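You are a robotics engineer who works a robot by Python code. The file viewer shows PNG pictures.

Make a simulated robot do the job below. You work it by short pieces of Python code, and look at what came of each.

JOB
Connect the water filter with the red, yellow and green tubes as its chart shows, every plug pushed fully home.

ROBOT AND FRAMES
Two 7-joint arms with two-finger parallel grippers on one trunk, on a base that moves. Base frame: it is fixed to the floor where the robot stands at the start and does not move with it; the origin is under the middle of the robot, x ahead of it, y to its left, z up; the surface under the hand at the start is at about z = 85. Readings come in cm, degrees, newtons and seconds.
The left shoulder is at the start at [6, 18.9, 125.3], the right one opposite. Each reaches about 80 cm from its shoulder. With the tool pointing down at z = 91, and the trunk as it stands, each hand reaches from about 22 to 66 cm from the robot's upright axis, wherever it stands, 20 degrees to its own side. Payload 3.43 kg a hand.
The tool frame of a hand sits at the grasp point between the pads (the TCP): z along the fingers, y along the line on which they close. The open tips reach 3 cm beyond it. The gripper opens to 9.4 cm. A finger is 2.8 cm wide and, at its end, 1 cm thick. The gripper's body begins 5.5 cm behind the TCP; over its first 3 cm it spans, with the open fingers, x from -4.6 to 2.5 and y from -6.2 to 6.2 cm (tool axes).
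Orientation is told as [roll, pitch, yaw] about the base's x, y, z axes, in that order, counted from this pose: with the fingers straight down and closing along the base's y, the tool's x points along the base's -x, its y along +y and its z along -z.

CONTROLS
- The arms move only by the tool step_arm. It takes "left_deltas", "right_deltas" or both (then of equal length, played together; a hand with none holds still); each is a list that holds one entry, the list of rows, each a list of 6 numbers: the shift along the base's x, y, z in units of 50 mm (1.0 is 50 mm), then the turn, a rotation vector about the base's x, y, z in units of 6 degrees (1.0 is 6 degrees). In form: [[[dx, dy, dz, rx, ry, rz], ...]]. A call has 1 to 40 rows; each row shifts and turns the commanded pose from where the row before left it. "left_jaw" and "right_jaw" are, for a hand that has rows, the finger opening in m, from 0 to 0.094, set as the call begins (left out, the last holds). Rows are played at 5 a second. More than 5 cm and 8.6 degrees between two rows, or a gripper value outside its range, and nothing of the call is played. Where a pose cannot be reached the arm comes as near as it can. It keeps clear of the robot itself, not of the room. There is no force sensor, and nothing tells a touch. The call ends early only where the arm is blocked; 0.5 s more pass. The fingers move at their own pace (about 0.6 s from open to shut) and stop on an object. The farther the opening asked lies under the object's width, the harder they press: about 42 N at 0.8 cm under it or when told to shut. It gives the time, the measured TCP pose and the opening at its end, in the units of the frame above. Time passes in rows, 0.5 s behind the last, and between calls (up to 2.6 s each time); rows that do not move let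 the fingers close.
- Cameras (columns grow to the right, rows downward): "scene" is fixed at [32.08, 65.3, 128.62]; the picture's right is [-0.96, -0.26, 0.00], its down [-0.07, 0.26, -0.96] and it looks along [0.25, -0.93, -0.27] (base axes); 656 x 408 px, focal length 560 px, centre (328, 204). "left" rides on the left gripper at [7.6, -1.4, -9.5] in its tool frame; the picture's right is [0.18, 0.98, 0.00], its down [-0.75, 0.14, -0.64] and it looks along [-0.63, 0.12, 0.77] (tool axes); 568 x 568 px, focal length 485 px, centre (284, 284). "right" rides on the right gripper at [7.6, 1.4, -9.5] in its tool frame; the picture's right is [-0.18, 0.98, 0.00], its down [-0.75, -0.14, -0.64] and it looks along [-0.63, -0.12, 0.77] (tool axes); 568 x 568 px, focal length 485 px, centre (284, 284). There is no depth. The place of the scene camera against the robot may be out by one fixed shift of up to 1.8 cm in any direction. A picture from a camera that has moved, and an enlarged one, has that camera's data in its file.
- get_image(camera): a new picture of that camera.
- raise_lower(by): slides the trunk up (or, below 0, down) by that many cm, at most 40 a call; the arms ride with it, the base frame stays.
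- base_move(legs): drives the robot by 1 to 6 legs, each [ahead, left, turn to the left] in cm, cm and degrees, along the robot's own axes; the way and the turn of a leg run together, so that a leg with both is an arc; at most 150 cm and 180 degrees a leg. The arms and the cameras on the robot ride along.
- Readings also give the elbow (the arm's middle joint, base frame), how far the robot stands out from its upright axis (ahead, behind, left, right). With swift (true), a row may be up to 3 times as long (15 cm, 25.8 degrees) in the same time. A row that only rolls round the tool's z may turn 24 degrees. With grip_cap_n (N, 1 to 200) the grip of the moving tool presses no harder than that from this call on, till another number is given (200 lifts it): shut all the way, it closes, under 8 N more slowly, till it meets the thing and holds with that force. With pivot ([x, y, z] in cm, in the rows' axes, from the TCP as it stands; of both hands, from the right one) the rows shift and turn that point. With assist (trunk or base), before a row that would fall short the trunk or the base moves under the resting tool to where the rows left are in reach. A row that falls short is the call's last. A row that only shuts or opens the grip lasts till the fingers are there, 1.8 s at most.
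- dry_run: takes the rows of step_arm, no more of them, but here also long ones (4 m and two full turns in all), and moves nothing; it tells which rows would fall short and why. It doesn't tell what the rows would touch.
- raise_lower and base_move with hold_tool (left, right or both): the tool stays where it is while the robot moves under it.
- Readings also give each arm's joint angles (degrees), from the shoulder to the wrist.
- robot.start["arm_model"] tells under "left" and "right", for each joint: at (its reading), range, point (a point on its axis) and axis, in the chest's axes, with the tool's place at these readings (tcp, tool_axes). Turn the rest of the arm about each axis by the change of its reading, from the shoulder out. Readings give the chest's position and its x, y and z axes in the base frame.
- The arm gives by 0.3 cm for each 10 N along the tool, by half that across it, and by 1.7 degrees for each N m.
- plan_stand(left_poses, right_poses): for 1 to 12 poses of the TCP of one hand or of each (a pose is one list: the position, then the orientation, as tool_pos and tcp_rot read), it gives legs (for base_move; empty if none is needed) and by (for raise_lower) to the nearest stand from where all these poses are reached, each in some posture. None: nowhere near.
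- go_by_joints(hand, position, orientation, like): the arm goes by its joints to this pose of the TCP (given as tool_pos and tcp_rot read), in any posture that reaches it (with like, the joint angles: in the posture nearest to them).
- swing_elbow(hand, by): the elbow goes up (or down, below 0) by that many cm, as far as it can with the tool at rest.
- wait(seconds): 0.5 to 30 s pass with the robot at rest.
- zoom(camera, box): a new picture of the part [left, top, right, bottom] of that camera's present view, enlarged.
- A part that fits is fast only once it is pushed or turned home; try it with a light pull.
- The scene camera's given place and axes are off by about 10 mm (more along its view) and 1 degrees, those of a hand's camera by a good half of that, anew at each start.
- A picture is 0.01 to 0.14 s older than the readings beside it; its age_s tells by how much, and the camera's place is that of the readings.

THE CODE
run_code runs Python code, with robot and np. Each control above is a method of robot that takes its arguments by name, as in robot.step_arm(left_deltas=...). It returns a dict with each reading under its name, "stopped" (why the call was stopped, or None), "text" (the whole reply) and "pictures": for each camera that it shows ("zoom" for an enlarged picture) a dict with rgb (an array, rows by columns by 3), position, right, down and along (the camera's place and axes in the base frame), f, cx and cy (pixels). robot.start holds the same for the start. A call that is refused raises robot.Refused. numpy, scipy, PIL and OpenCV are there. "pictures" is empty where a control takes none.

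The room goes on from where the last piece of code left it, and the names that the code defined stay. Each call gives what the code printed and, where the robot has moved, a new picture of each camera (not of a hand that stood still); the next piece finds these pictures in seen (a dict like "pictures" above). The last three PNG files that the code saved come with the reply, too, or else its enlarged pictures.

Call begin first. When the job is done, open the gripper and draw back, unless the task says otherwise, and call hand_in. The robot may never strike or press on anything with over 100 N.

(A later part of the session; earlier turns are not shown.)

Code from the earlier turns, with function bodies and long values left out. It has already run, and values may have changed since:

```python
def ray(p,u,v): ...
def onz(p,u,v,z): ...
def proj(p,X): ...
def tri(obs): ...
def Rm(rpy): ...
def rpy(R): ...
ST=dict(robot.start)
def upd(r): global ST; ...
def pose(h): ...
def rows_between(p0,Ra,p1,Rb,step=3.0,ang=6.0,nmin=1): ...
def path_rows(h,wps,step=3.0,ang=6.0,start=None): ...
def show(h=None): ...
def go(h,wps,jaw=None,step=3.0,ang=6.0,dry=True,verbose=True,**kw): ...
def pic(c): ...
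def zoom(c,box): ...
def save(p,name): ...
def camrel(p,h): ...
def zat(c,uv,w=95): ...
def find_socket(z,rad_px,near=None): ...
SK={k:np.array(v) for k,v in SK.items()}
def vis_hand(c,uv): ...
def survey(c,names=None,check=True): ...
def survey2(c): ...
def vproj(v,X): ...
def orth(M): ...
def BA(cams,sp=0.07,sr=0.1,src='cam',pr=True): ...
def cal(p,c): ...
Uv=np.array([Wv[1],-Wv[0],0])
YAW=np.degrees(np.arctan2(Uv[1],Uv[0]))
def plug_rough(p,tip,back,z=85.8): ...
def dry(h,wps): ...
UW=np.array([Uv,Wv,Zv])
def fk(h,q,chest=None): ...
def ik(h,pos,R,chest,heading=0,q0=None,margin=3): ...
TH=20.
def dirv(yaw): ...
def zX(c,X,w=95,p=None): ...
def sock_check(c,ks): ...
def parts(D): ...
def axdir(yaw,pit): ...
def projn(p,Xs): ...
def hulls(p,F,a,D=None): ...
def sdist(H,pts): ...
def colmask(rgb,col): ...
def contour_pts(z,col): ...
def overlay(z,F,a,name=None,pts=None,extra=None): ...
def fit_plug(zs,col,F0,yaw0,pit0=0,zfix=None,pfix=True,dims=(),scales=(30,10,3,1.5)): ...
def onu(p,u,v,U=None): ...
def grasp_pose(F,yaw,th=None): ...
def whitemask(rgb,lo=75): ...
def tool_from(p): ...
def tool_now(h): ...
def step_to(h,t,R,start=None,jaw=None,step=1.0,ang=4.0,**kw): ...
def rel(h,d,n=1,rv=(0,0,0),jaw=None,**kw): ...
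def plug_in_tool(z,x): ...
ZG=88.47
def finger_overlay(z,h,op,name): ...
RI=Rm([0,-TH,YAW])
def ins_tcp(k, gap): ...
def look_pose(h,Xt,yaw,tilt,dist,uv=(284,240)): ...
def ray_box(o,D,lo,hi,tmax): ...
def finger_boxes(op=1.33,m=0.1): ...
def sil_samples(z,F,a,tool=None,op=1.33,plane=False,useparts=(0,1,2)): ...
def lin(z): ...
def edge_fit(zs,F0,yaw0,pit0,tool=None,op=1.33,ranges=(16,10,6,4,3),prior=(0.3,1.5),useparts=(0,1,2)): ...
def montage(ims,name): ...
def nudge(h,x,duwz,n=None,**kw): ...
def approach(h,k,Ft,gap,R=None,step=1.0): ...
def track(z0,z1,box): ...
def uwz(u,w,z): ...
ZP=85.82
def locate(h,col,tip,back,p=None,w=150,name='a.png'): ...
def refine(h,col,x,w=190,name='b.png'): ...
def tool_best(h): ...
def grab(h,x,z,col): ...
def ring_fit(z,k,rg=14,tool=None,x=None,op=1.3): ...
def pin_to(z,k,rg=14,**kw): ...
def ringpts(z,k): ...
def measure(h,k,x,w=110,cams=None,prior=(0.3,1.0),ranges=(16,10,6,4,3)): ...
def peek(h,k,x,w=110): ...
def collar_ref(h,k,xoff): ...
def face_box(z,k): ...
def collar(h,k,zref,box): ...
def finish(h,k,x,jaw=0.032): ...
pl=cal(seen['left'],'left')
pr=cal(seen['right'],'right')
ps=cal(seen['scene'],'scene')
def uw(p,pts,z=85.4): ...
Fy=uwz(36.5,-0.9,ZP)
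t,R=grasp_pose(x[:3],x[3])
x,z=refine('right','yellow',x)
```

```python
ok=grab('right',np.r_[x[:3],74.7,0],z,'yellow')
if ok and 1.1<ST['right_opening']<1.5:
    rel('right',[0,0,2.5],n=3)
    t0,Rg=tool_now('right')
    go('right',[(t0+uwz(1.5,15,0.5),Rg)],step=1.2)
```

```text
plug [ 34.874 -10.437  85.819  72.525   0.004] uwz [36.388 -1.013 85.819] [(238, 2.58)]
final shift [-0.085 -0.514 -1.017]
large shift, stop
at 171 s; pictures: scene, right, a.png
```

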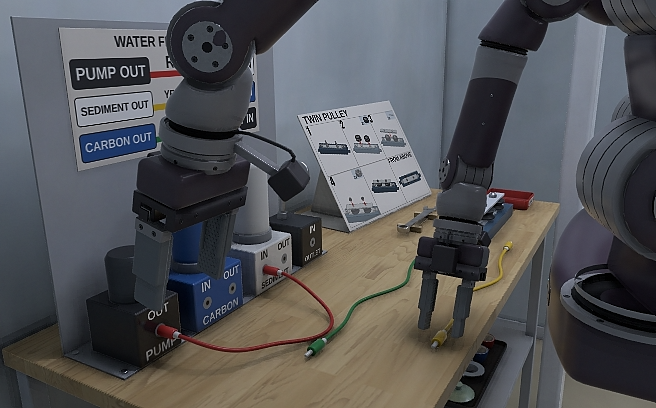

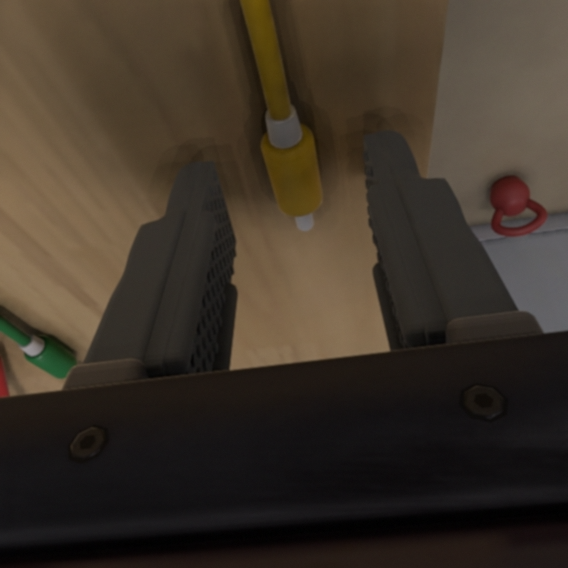

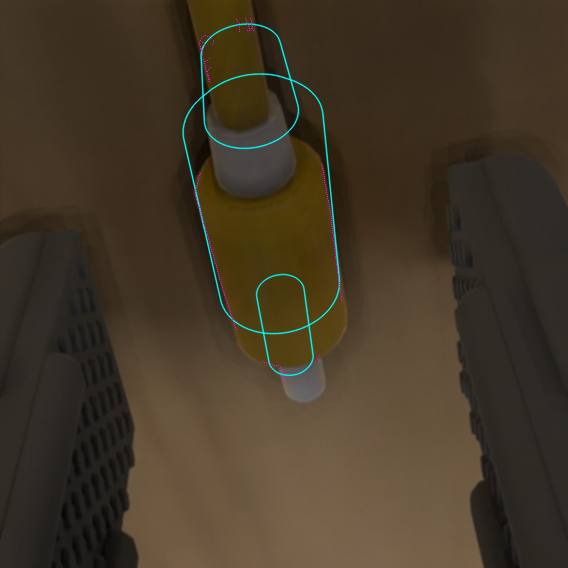

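```python
def refine_e(h,x,w=200,name='a.png'):
    z=zX(h,x[:3]-1.0*dirv(x[3]),w=w)
    xn,q,E=edge_fit([z],x[:3],x[3],0.0,prior=(0.15,0.5),ranges=(14,8,5,3))
    o=z['position']; dv=xn[:3]-o; xn[:3]=o+dv*(ZP-o[2])/dv[2]
    overlay(z,xn[:3],axdir(*xn[3:5]),name,E[0]); print('plug',xn,'uwz',UW@xn[:3],q); return xn,z
def grab_last(h,x):
    x2,z2=refine_e(h,x); ts,Rs=tool_from(z2); zt=(ts[2]+pose(h)[0][2])/2
    t2,_=grasp_pose(x2[:3],x[3]); d=t2-ts; d[:2]*=0.6; d[2]=ZG-zt; print('final shift',d)
    if np.linalg.norm(d[:2])>0.3: print('large shift, stop'); return
    rel(h,d,n=2); show(h)
    rel(h,[0,0,0],n=3,jaw=0.0); show(h)
    t,R=tool_now(h); save(zX(h,t+R@np.array([-0.2,0,3.0]),w=150),'b.png')
    return 1.1<ST[h+'_opening']<1.5
def grab(h,x,z):
    t,R=grasp_pose(x[:3],x[3]); ts,Rs=tool_from(z); ts[2]=(ts[2]+pose(h)[0][2])/2
    step_to(h,t+[0,0,1.0],R,start=(ts,Rs)); return grab_last(h,x)
if grab_last('right',np.r_[x[:3],74.7,0]):
    rel('right',[0,0,2.5],n=3)
    t0,Rg=tool_now('right')
    go('right',[(t0+uwz(1.5,15,0.5),Rg)],step=1.2)
```

```text
plug [35.003 -9.773 85.82  74.924 -0.409] uwz [36.34  -0.339 85.82 ] [(249, 0.1)]
final shift [-0.008 -0.116 -1.017]
right [34.29, -12.12, 88.6] [-0.2, -20.0, 74.5] open 3.99 j [-20.5, 0.6, 72.2, 94.6, 75.8, 19.2, -142.7] elb [23.0, -19.96, 133.69]
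t 171.6 stopped None chest [6.07, -1.56, 116.19]
right [34.3, -12.11, 88.63] [-0.2, -20.0, 74.5] open 1.33 j [-20.5, 0.8, 71.9, 94.7, 75.6, 19.2, -142.5] elb [23.27, -20.02, 133.4]
t 172.6 stopped None chest [6.07, -1.56, 116.19]
right [39.7, 2.0, 91.32] [-0.2, -20.0, 74.4] open 1.33 j [-43.1, 22.2, 42.3, 93.8, 63.3, 15.9, -107.0] elb [25.98, -11.06, 134.61]
t 176.8 stopped None chest [6.09, -1.52, 116.19]
at 177 s; pictures: scene, right, a.png, b.png
```

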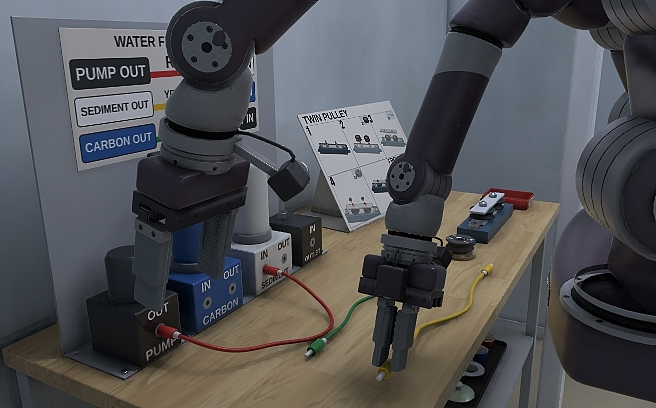

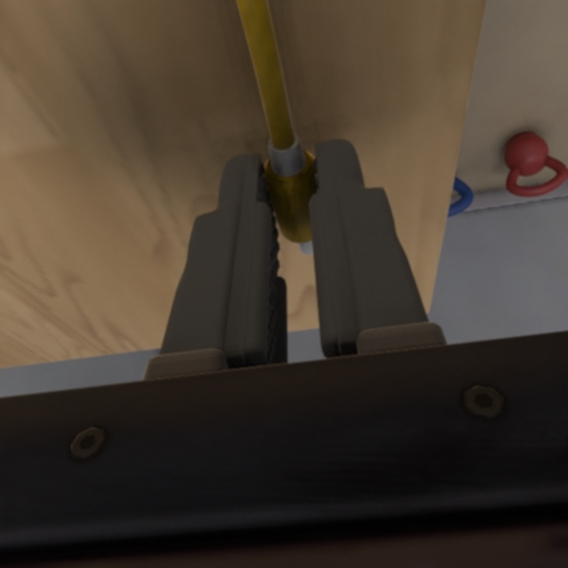

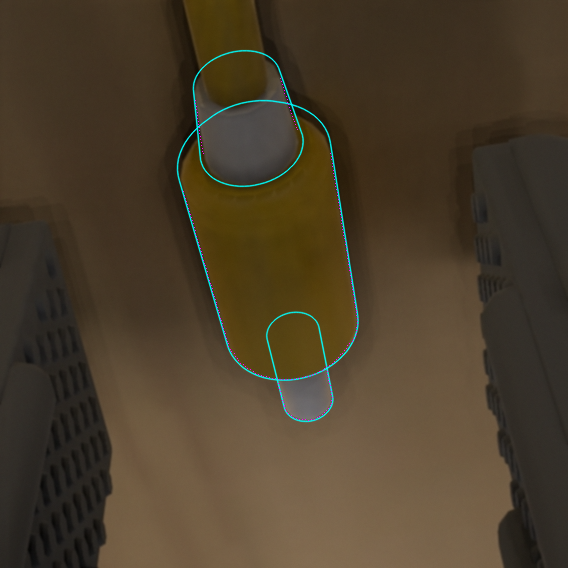

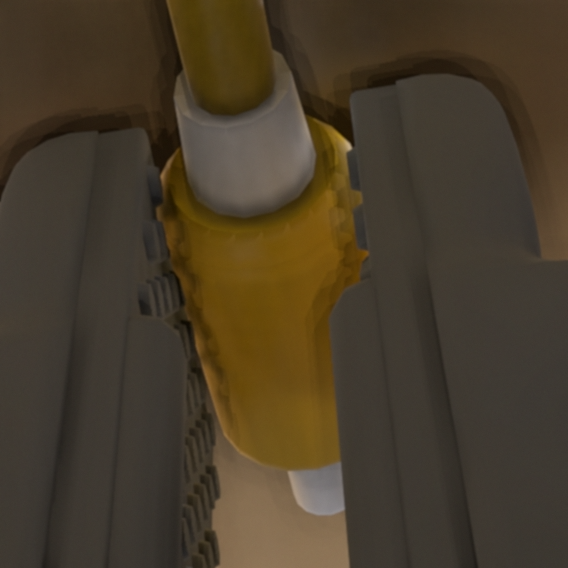

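```python
go('right',[(uwz(42,12,96),[0,-TH,YAW+80]),(uwz(54,12,96),[0,-TH,YAW+35]),(ins_tcp('cin',3.0)+[0,0,2],RI),(ins_tcp('cin',3.0),RI)],step=1.2,ang=4.5)
```

```text
right [62.64, -5.2, 92.22] [0.2, -20.2, -15.0] open 1.33 j [-35.1, 63.0, 0.1, 69.8, -21.6, 31.9, 52.0] elb [34.67, -11.06, 127.5]
t 182.7 stopped None chest [5.97, -1.41, 116.06]
at 183 s; pictures: scene, right
```

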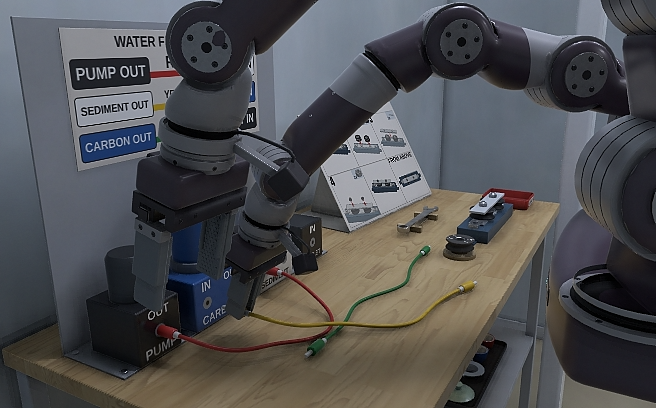

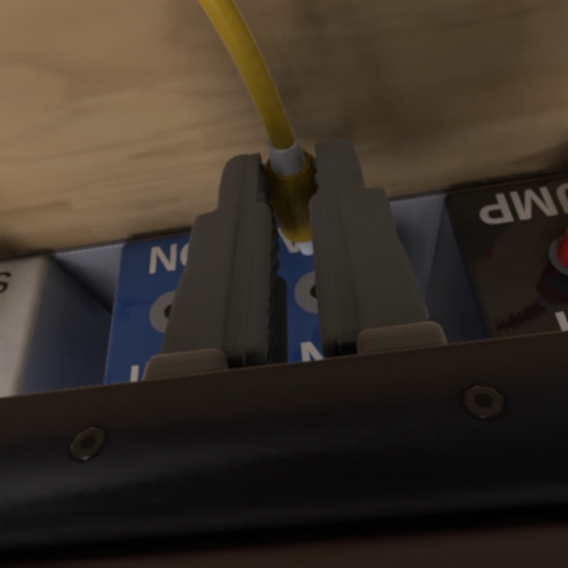

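```python
tv,Rv,cp=look_pose('left',SK['cin']-1.5*Uv,YAW-68,25,31)
print(UW@tv,UW@cp)
r=go('left',[(tv+[0,0,5],Rv),(tv,Rv)],jaw=0.07)
FtR=np.array([-1.66,-0.09,3.42])
x=approach('right','cin',FtR,1.8)
x,tip=measure('right','cin',x,cams=['right','left'])
```

```text
[60.034 25.687 99.431] [ 54.705  34.83  105.223]
left [64.84, 9.08, 99.38] [-0.1, -25.3, -82.7] open 7.02 j [18.3, 33.6, 33.8, 65.9, 33.9, 49.9, -108.9] elb [41.41, 16.63, 134.1]
t 186.0 stopped None chest [6.18, -1.45, 118.06]
right [63.77, -5.39, 92.22] [-0.3, -20.2, -14.8] open 1.33 j [-34.8, 64.2, 4.6, 62.3, -21.2, 34.0, 50.7] elb [35.29, -11.25, 126.46]
t 186.9 stopped None chest [6.28, -1.55, 117.29]
 ring right [-0.497 -5.59 ] 27 0.04
 ring left [4.572 5.193] 160 0.27
F [-3.286  0.009 -0.049] tip [-1.886  0.034 -0.04 ] dyaw 1.05 pit 0.39 [(86, 0.95), (105, 0.52)]
  in tool [-1.758 -0.007  3.565] tool uwz [-6.171  0.03   2.685]
at 187 s; pictures: scene, right, left, a.png, b.png
```

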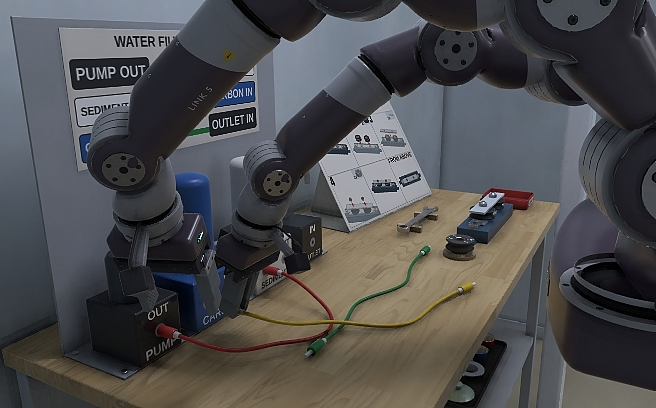

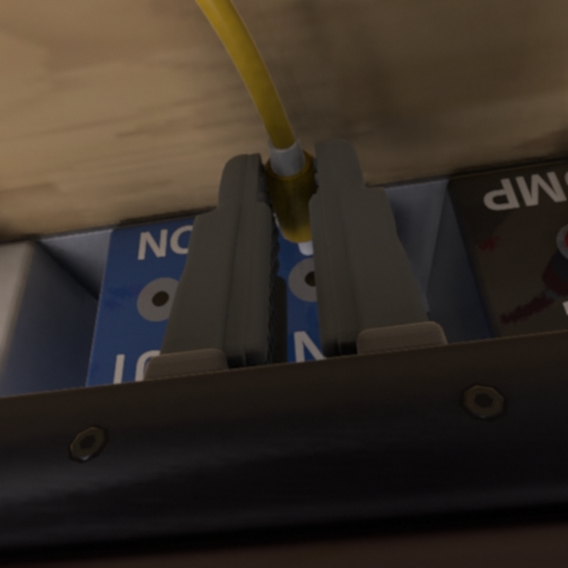

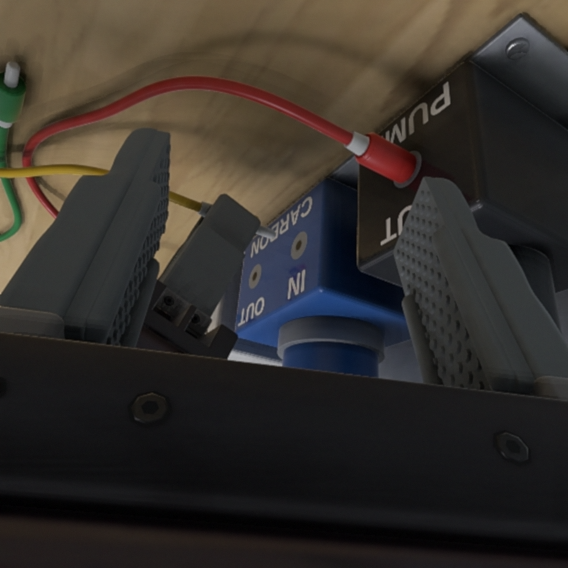

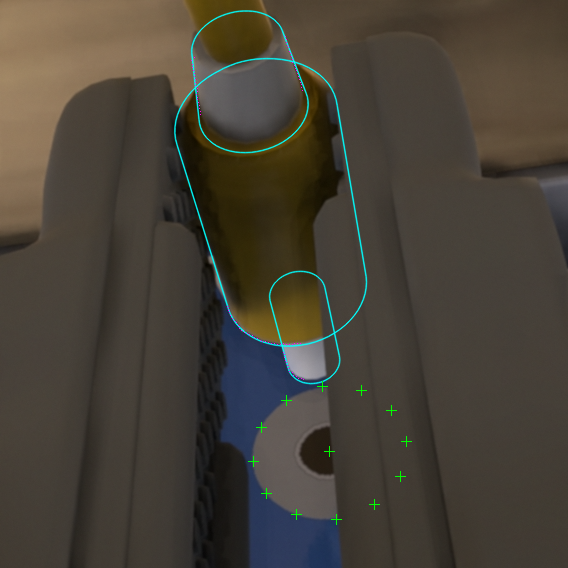

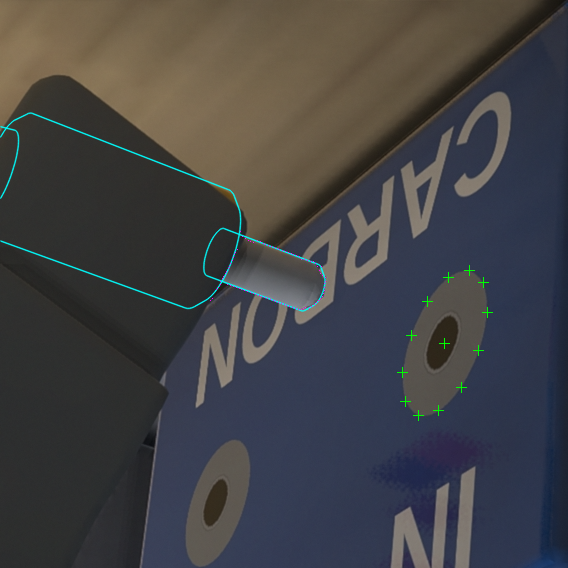

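```python
t,R=pose('right'); print(dry('right',[(t+4.2*Uv,R)]))
x=nudge('right',x,[-0.5-tip[0],-tip[1]*0.7,-tip[2]*0.7])
x,tip=measure('right','cin',x,cams=['right','left']); show('right')
```

```text
every row is in reach
 ring right [ 4.955 -0.767] 25 0.02
 ring left [5.67  4.991] 144 0.28
F [-1.874 -0.043 -0.072] tip [-0.474 -0.024 -0.089] dyaw 0.78 pit -0.69 [(81, 0.52), (74, 0.46)]
  in tool [-1.624 -0.054  3.515] tool uwz [-4.613  0.026  2.664]
right [65.15, -5.68, 92.24] [-0.3, -20.2, -14.8] open 1.33 j [-33.8, 67.4, 2.7, 58.0, -19.4, 36.5, 47.8] elb [35.83, -11.52, 125.64]
t 188.0 stopped None chest [6.29, -1.56, 117.29]
at 188 s; pictures: scene, right, a.png, b.png
```

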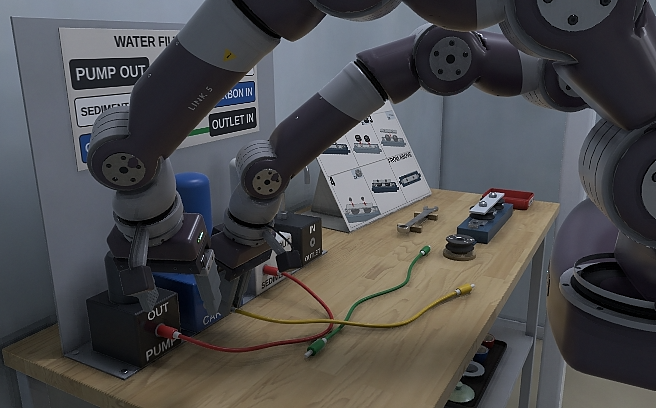

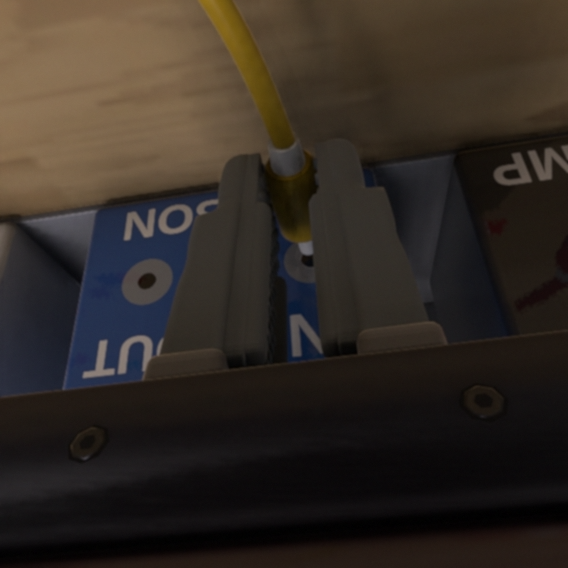

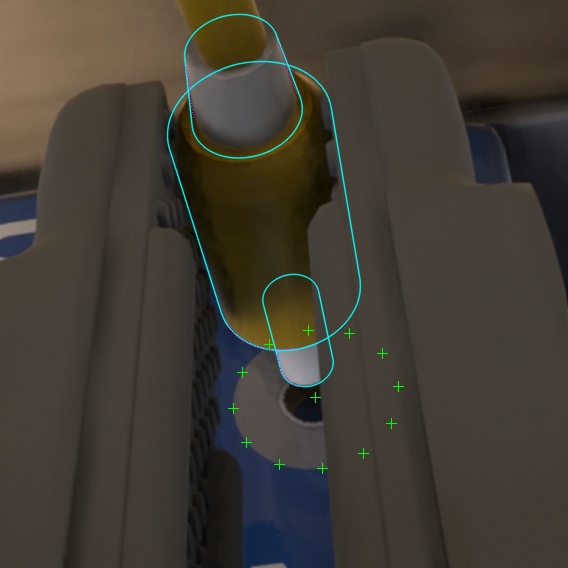

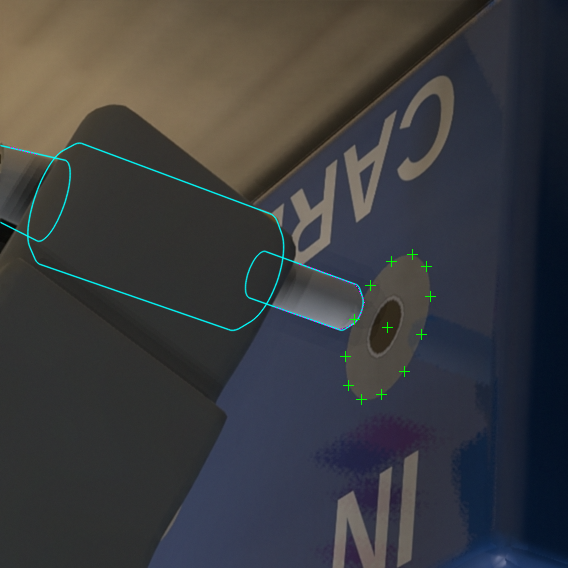

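```python
def enter(h,k,x,tip,cw,cz):
    d=0.42-tip[0]; n=6
    rows=[list(map(float,np.r_[UW.T@np.array([d/n,cw*(i==0),cz*(i==0)])/5,0,0,0])) for i in range(n)]
    r=upd(robot.step_arm(**{h+'_deltas':[rows]}))
    if r['stopped']: print('STOPPED',r['stopped'])
    x=x.copy(); x[:3]+=UW.T@np.array([d,cw,cz]); peek(h,k,x); return x
x=enter('right','cin',x,tip,0.015,0.06)
```

```text
tool uwz cam [-3.926  0.043  2.673] read [-3.878 -0.077  2.743] [ -0.571 -20.14  -14.773] open 1.33 cmd F [-0.98  -0.028 -0.012]
at 189 s; pictures: scene, right, a.png, b.png
```

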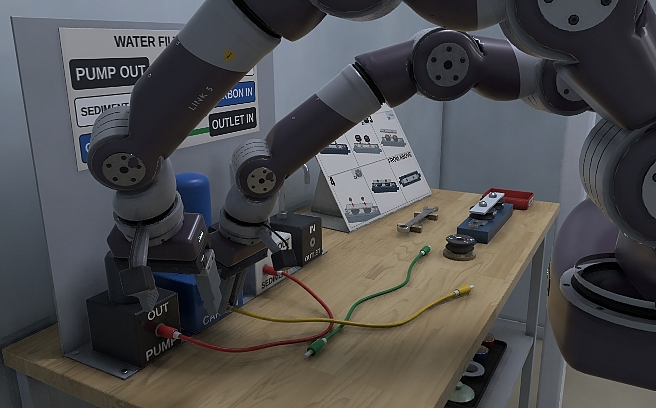

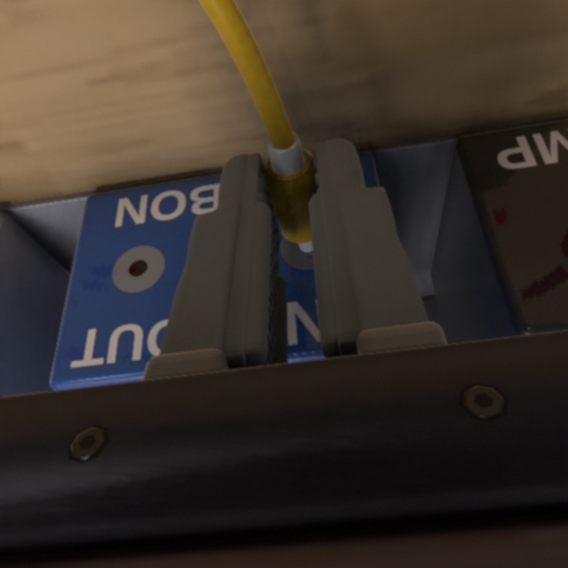

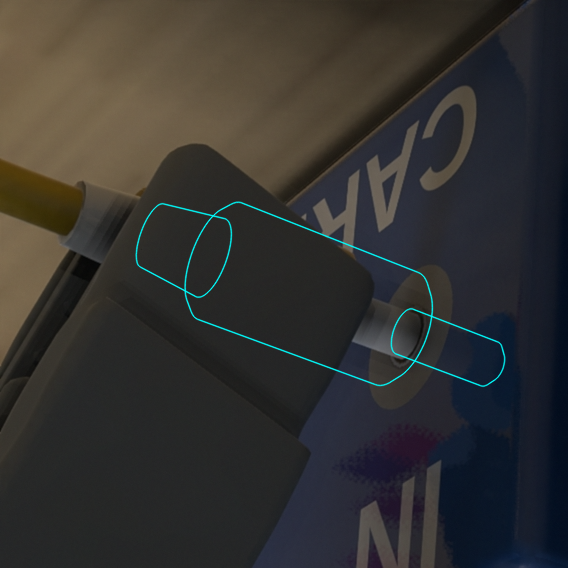

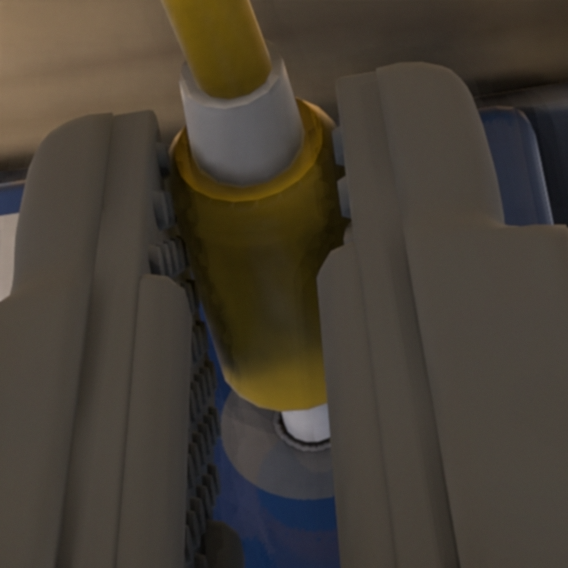

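```python
def push(h,k,x,tg=(0.0,0.3,0.5,0.7)):
    zref,box=collar_ref(h,k,-1.0); c=(x[:3]-SK[k])@Uv
    for t_ in tg:
        d=t_-c; c=t_
        x=nudge(h,x,[d,0,0],n=int(max(3,d/0.15))); print('cmd F %.2f'%c,end=' ')
        collar(h,k,zref,box)
        if ST['stopped']: break
    peek(h,k,x); return x
x=push('right','cin',x)
```

```text
cmd F 0.00 collar [56.5 21. ] 0.97 face [ 4.5 -1. ] 0.99 net 0.716
cmd F 0.30 collar [79.4 30.3] 0.95 face [ 1.4 -0.7] 0.99 net 1.066
cmd F 0.50 collar [86.4 33.3] 0.94 face [ 2.4 -0.7] 0.99 net 1.150
cmd F 0.70 collar [91.5 33.1] 0.93 face [ 6.5 -1.9] 1.0 net 1.167
tool uwz cam [-2.697  0.094  2.714] read [-2.685  0.068  2.833] [ -0.442 -19.328 -14.74 ] open 1.33 cmd F [ 0.7   -0.028 -0.012]
at 193 s; pictures: scene, right, a.png, b.png
```

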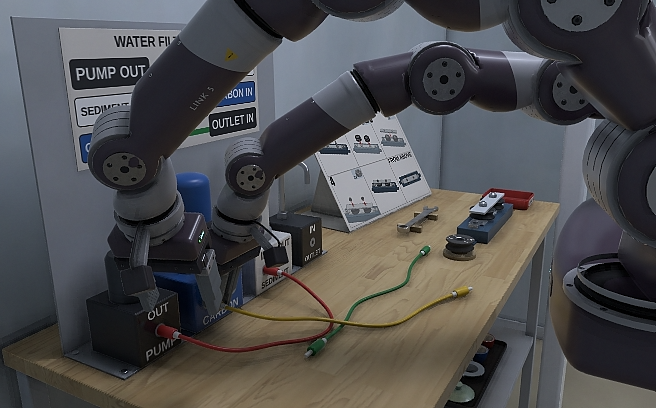

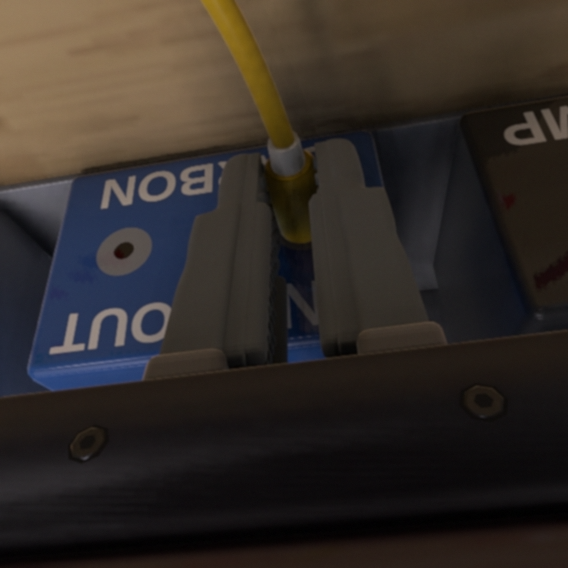

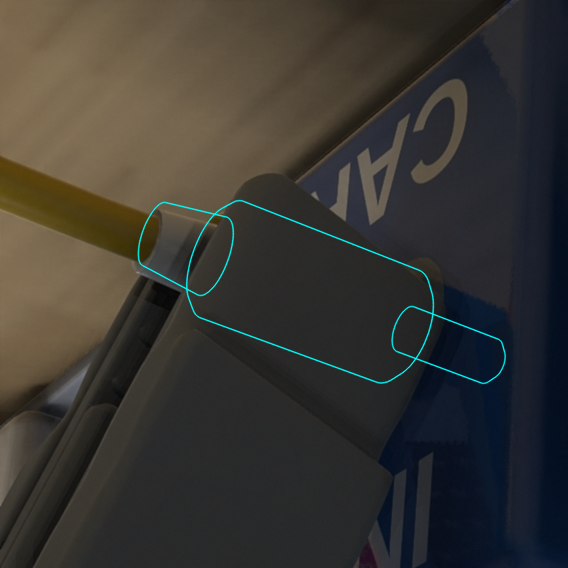

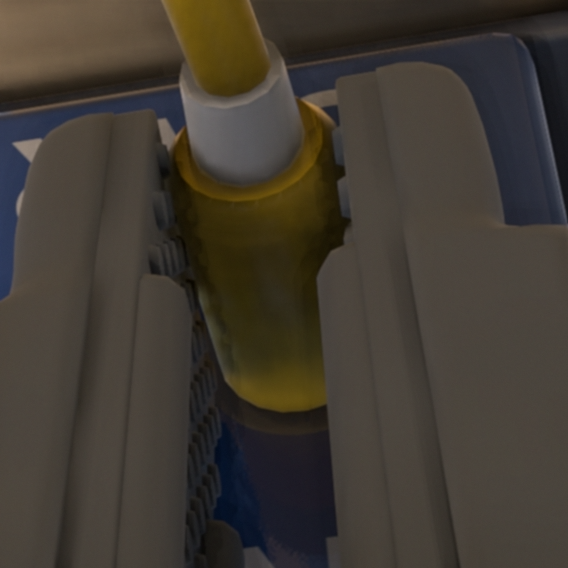

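```python
finish('right','cin',x)
```

```text
cmd F -0.10 collar [-14.8  -2. ] 0.98 face [-11.8   3. ] 1.0 net -0.058
cmd F 0.60 collar [ 0.  -0.8] 0.99 face [0.  0.2] 0.99 net -0.005
cmd F 0.20 collar [-8.5  0.2] 0.98 face [-6.5  2.2] 0.99 net -0.033
right [65.43, -5.92, 97.41] [0.0, -20.2, -14.9] open 3.25 j [-33.5, 61.5, 1.4, 59.9, -16.9, 41.2, 44.6] elb [35.07, -12.18, 128.35]
t 197.8 stopped None chest [6.12, -1.48, 116.59]
 ring left [ 3.928 -4.36 ] 88 0.74
at 198 s; pictures: scene, right, a.png, b.png
```

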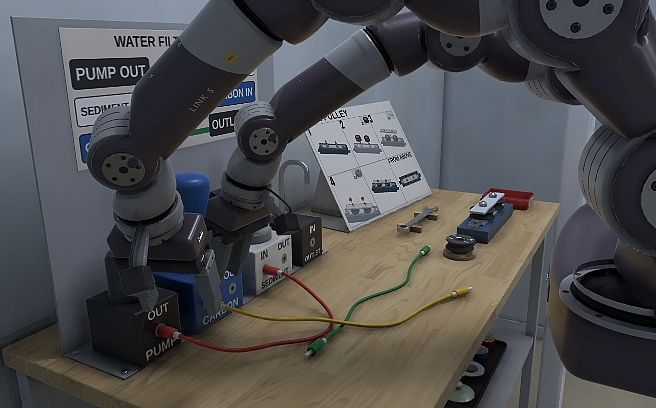

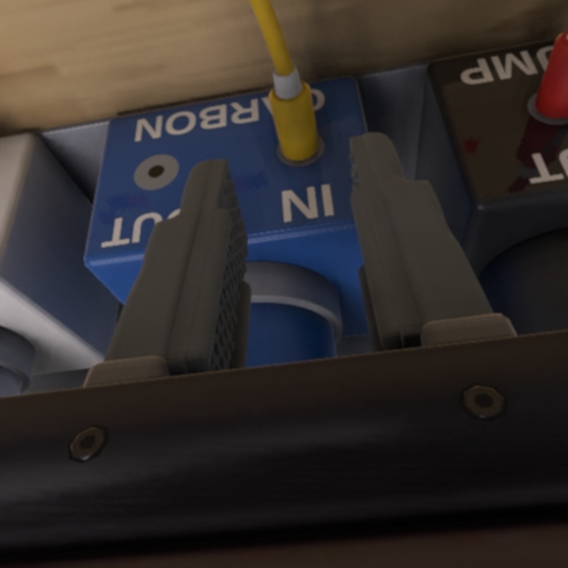

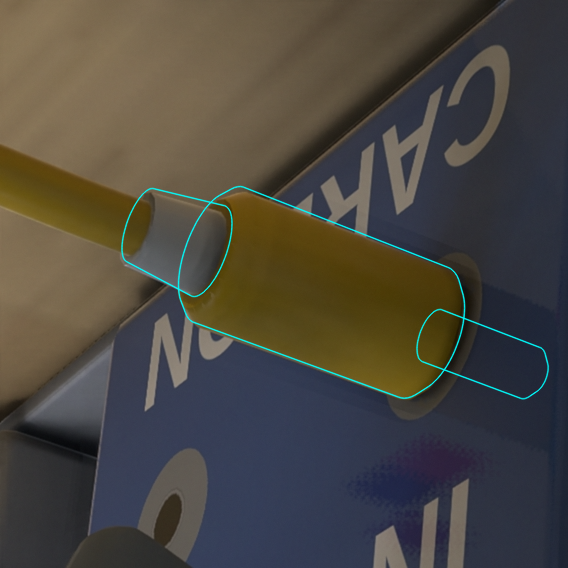

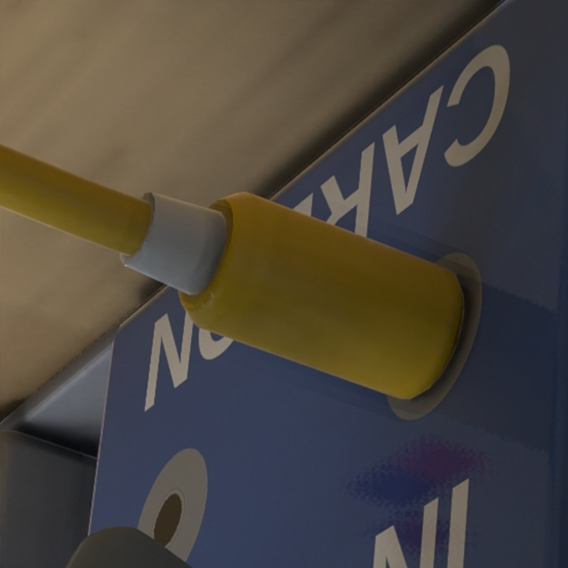

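```python
ps=cal(seen['scene'],'scene')
z=cal(zat('scene',(461,292),110),'scene'); save(z,'c.png')
a,b,yw,Lg=plug_rough(ps,(473,288),(452,295),ZP); print(UW@a,UW@b,yw,Lg)
xq,q,Ps=fit_plug([z],'yellow',a-1.4*dirv(yw),yw,zfix=ZP); print(xq,UW@xq[:3],q); overlay(z,xq[:3],axdir(*xq[3:5]),'c.png')
t,R=grasp_pose(xq[:3],xq[3])
go('right',[(uwz(54,0,104),RI),(uwz(44,-16,104),[0,-15,YAW-50])],jaw=0.04)
print(dry('right',[(t+[0,0,8],R),(t,R)]))
```

```text
[ 37.237 -22.405  85.82 ] [ 39.592 -17.743  85.82 ] -131.86788170307875 5.223137533579638
[  32.074  -29.12    85.82  -151.791    0.   ] [ 38.541 -19.781  85.82 ] [(128, 3.02)]
right [38.35, -26.96, 103.91] [-0.2, -14.8, -65.2] open 4.06 j [-13.5, 4.8, 23.1, 119.9, -28.8, 28.6, 88.5] elb [18.43, -21.81, 145.03]
t 201.5 stopped None chest [6.07, -1.53, 116.59]
every row is in reach
at 201 s; pictures: scene, right, c.png
```

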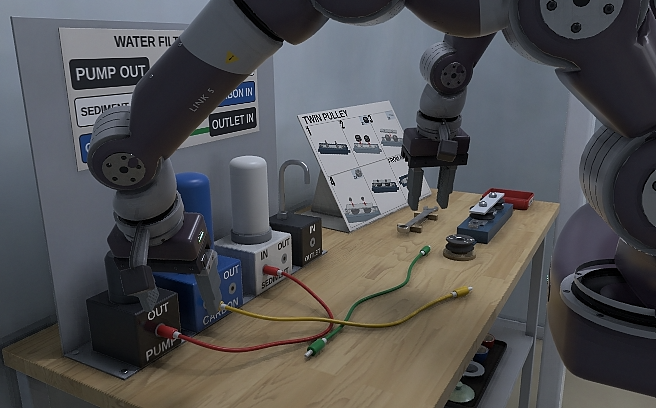

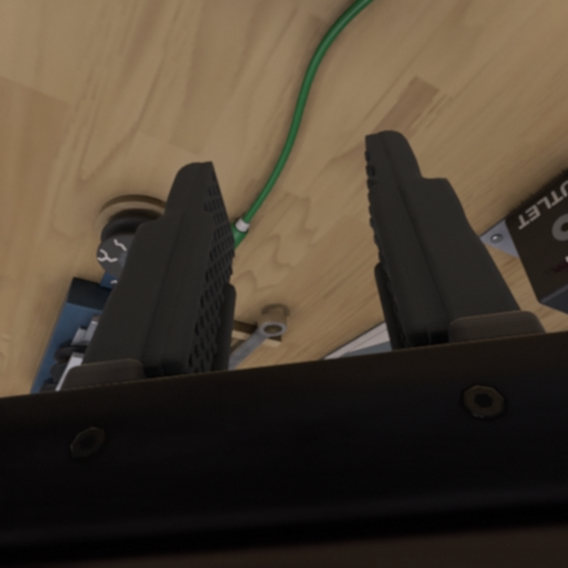

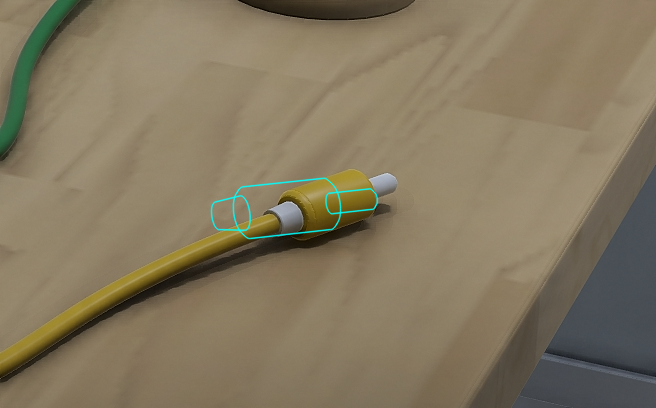

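```python
x=np.r_[a-1.4*dirv(yw),yw,0]; zsc=z
tv,Rv,cp=look_pose('right',x[:3]-1*dirv(yw),YAW-50,8,24,uv=(290,130)); print(UW@tv,UW@cp)
go('right',[(tv,Rv)])
za=zX('right',x[:3]-1*dirv(yw),w=170)
t,R=grasp_pose(x[:3],x[3])
go('right',[(t+[0,0,9],R),(t+[0,0,4.5],R)])
zb=zX('right',x[:3]-1*dirv(yw),w=190)
xq,q,Ps=fit_plug([za,zb],'yellow',x[:3],yw,pfix=False); print(xq,UW@xq[:3],q)
xe,q,E=edge_fit([za,zb],xq[:3],xq[3],xq[4],prior=(0.5,5)); print(xe,UW@xe[:3],q)
for zz,n in zip([za,zb,zsc],'abc'): overlay(zz,xe[:3],axdir(*xe[3:5]),n+'.png')
```

```text
[ 36.094 -16.988  98.153] [ 31.581 -10.37  106.622]
right [30.39, -25.76, 98.25] [0.0, -8.1, -65.1] open 4.06 j [-10.4, -0.2, 32.6, 131.5, -30.6, 13.9, 89.9] elb [18.09, -22.29, 143.68]
t 202.7 stopped None chest [6.02, -1.55, 116.08]
right [32.96, -28.28, 92.69] [-0.3, -20.2, -131.8] open 4.06 j [-11.8, 13.5, 45.5, 103.0, -28.3, 34.3, 154.3] elb [25.82, -22.49, 136.72]
t 206.0 stopped None chest [6.15, -1.44, 116.16]
[  31.429  -29.216   85.84  -131.405    0.334] [ 37.943 -20.042  85.84 ] [(359, 1.5), (396, 2.11)]
[  31.433  -29.194   85.86  -131.307   -0.017] [ 37.942 -20.02   85.86 ] [(270, 0.46), (287, 1.0)]
at 206 s; pictures: scene, right, a.png, b.png, c.png
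```

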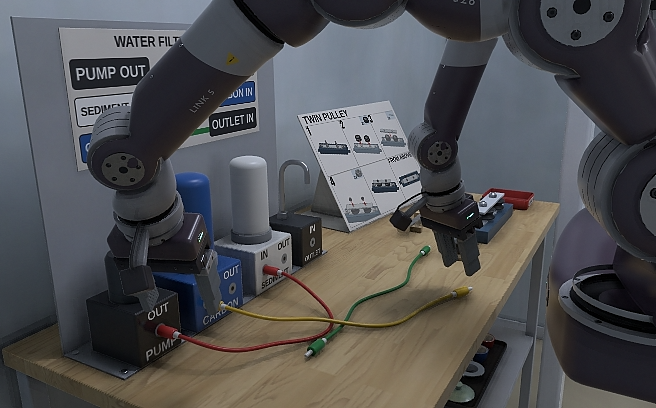

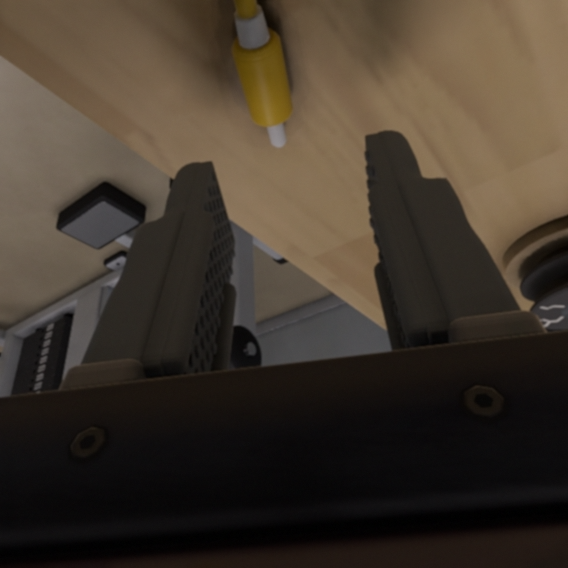

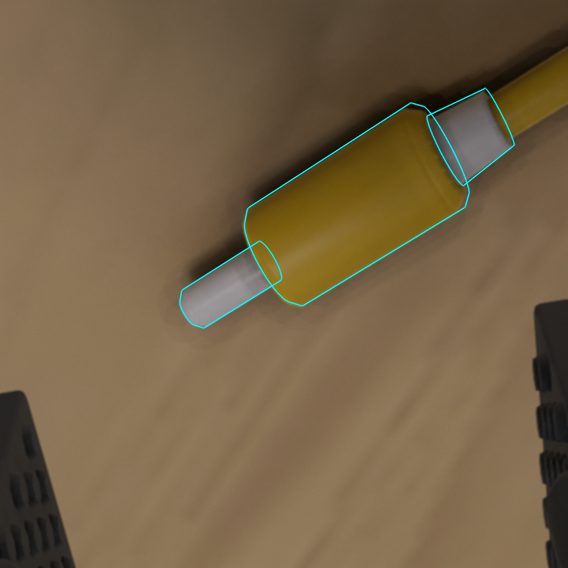

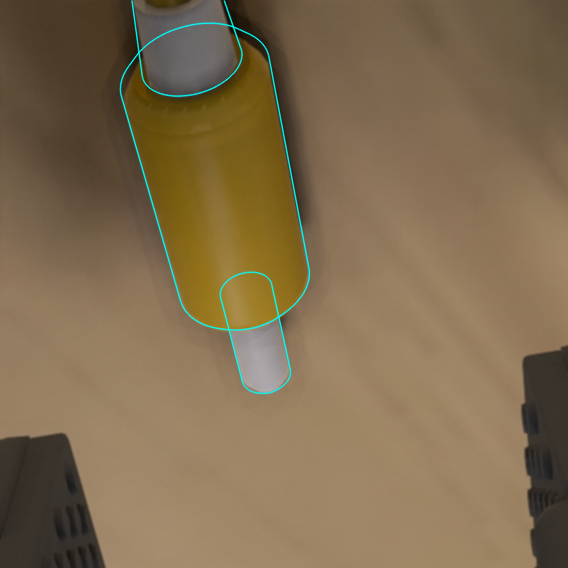

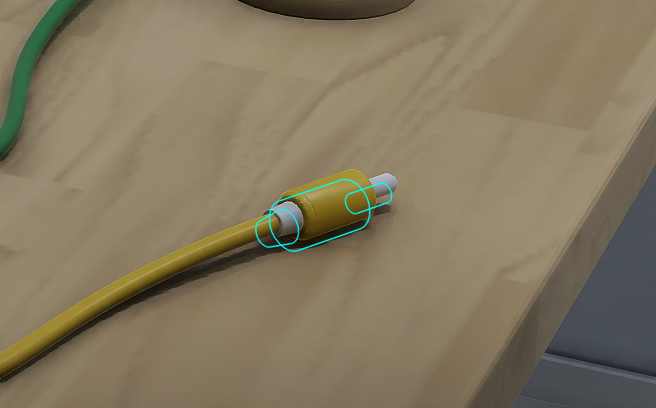

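```python
x=xe.copy(); x[4]=0
if grab('right',x,zb):
    t0,Rg=tool_now('right')
    go('right',[(t0+uwz(0.4,0.8,2.0),Rg),(t0+uwz(4,2.5,6.0),[0,-TH,-115]),(uwz(53,-15,96),[0,-TH,YAW-45]),(ins_tcp('sout',3.0)+[0,0,2],RI),(ins_tcp('sout',3.0),RI)],step=1.2,ang=4.5)
```

```text
plug [  31.403  -29.233   85.82  -131.405   -0.439] uwz [ 37.923 -20.065  85.82 ] [(243, 0.43)]
final shift [-0.039 -0.052 -1.056]
right [33.15, -27.05, 88.43] [0.5, -20.1, -131.6] open 4.06 j [-14.4, 19.1, 50.3, 97.9, -32.4, 29.6, 161.4] elb [27.9, -21.7, 133.34]
t 208.1 stopped None chest [6.14, -1.43, 116.16]
right [33.17, -27.05, 88.46] [0.4, -20.1, -131.6] open 1.34 j [-14.4, 19.1, 50.3, 97.9, -32.3, 29.7, 161.3] elb [27.9, -21.7, 133.34]
t 209.1 stopped None chest [6.14, -1.43, 116.16]
right [57.06, -25.56, 92.3] [0.1, -20.2, -14.9] open 1.34 j [-11.9, 43.1, 15.8, 89.6, -19.3, 12.2, 30.0] elb [32.79, -22.71, 132.96]
t 216.0 stopped None chest [6.07, -1.7, 116.15]
at 216 s; pictures: scene, right, a.png, b.png
```

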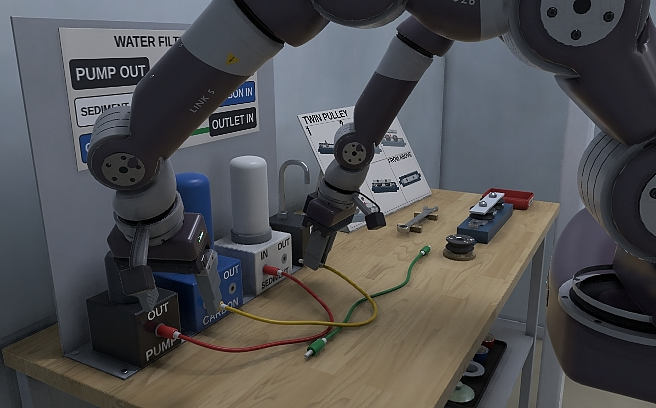

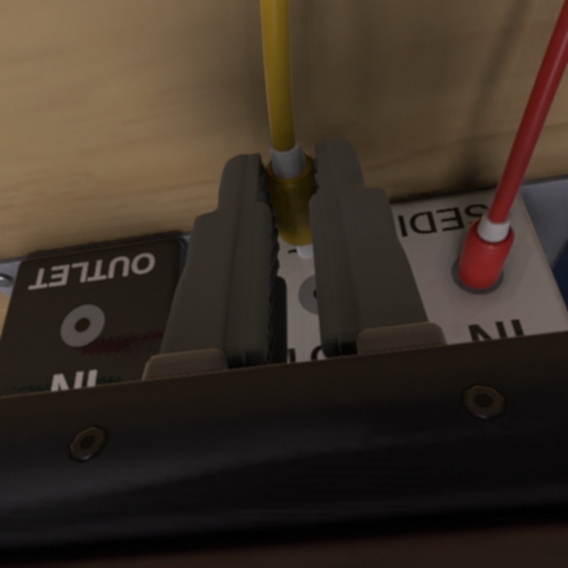

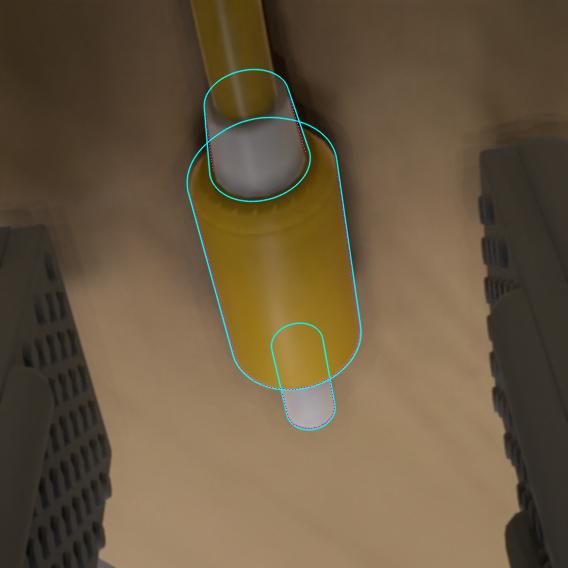

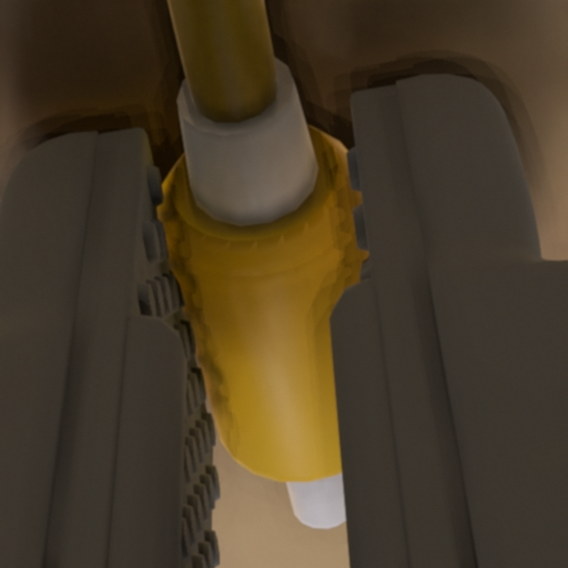

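```python
tv,Rv,cp=look_pose('left',SK['sout']-1.5*Uv,YAW-68,25,31)
t0,R0_=pose('left')
r=go('left',[(t0+uwz(-2,0,2),Rv),(tv+uwz(-2,0,2),Rv),(tv,Rv)],jaw=0.07)
x=approach('right','sout',FtR,1.8)
x,tip=measure('right','sout',x,cams=['right','left'])
```

```text
left [59.02, -11.17, 99.5] [-0.1, -25.0, -83.2] open 7.02 j [-8.1, 26.6, 36.2, 71.2, 36.0, 38.5, -87.1] elb [37.43, 6.3, 134.42]
t 218.2 stopped None chest [6.26, -1.65, 116.17]
right [58.42, -25.68, 92.25] [0.0, -20.0, -15.1] open 1.34 j [-11.9, 45.9, 13.9, 86.6, -16.4, 14.5, 27.0] elb [33.45, -22.71, 132.16]
t 219.2 stopped None chest [6.17, -1.63, 116.12]
 ring right [ 5.633 -6.046] 25 0.29
 ring left [-6.263 -7.509] 160 1.07
F [-3.182 -0.029 -0.004] tip [-1.783 -0.041  0.025] dyaw -0.50 pit 1.17 [(87, 0.95), (90, 0.52)]
  in tool [-1.738 -0.111  3.401] tool uwz [-5.98   0.084  2.596]
at 219 s; pictures: scene, right, left, a.png, b.png
```

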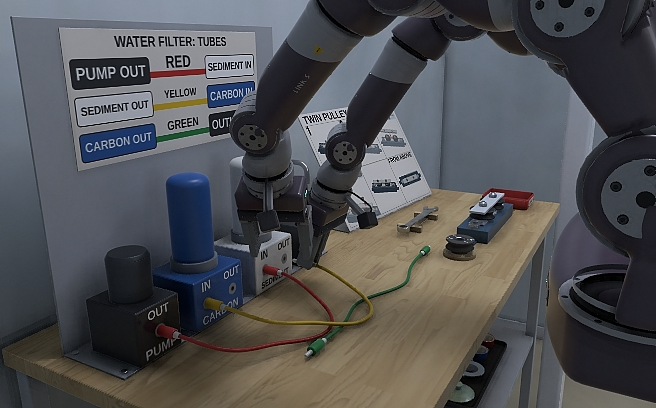

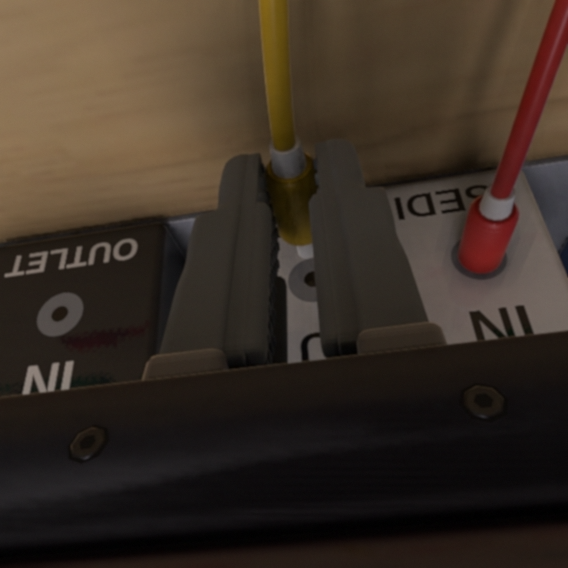

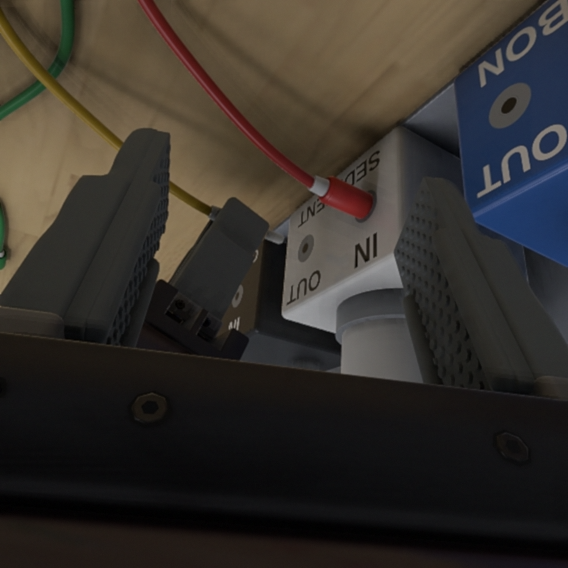

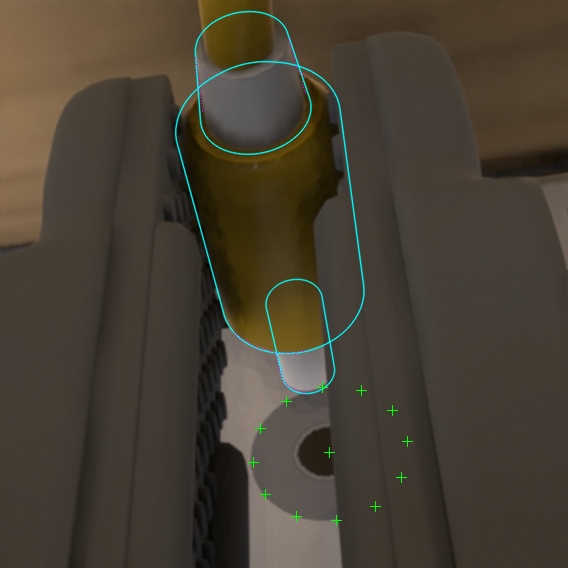

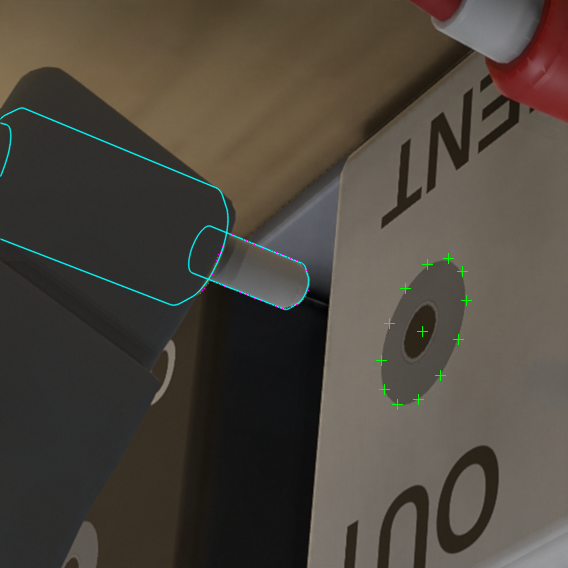

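```python
x=nudge('right',x,[-0.5-tip[0],-tip[1]*0.7,-tip[2]*0.7])
x,tip=measure('right','sout',x,cams=['right','left']); show('right')
```

```text
ring right [  3.852 -11.159] 16 0.21
 ring left [-7.852 -6.762] 143 1.29
F [-1.941  0.015 -0.059] tip [-0.541  0.002 -0.046] dyaw -0.53 pit 0.54 [(82, 1.08), (95, 0.85)]
  in tool [-1.86  -0.11   3.457] tool uwz [-4.867  0.121  2.557]
right [59.71, -25.92, 92.06] [-0.1, -19.8, -15.0] open 1.34 j [-11.7, 48.2, 12.3, 83.7, -14.0, 16.5, 24.4] elb [34.11, -22.91, 131.62]
t 220.1 stopped None chest [6.17, -1.63, 116.12]
at 220 s; pictures: scene, right, a.png, b.png
```

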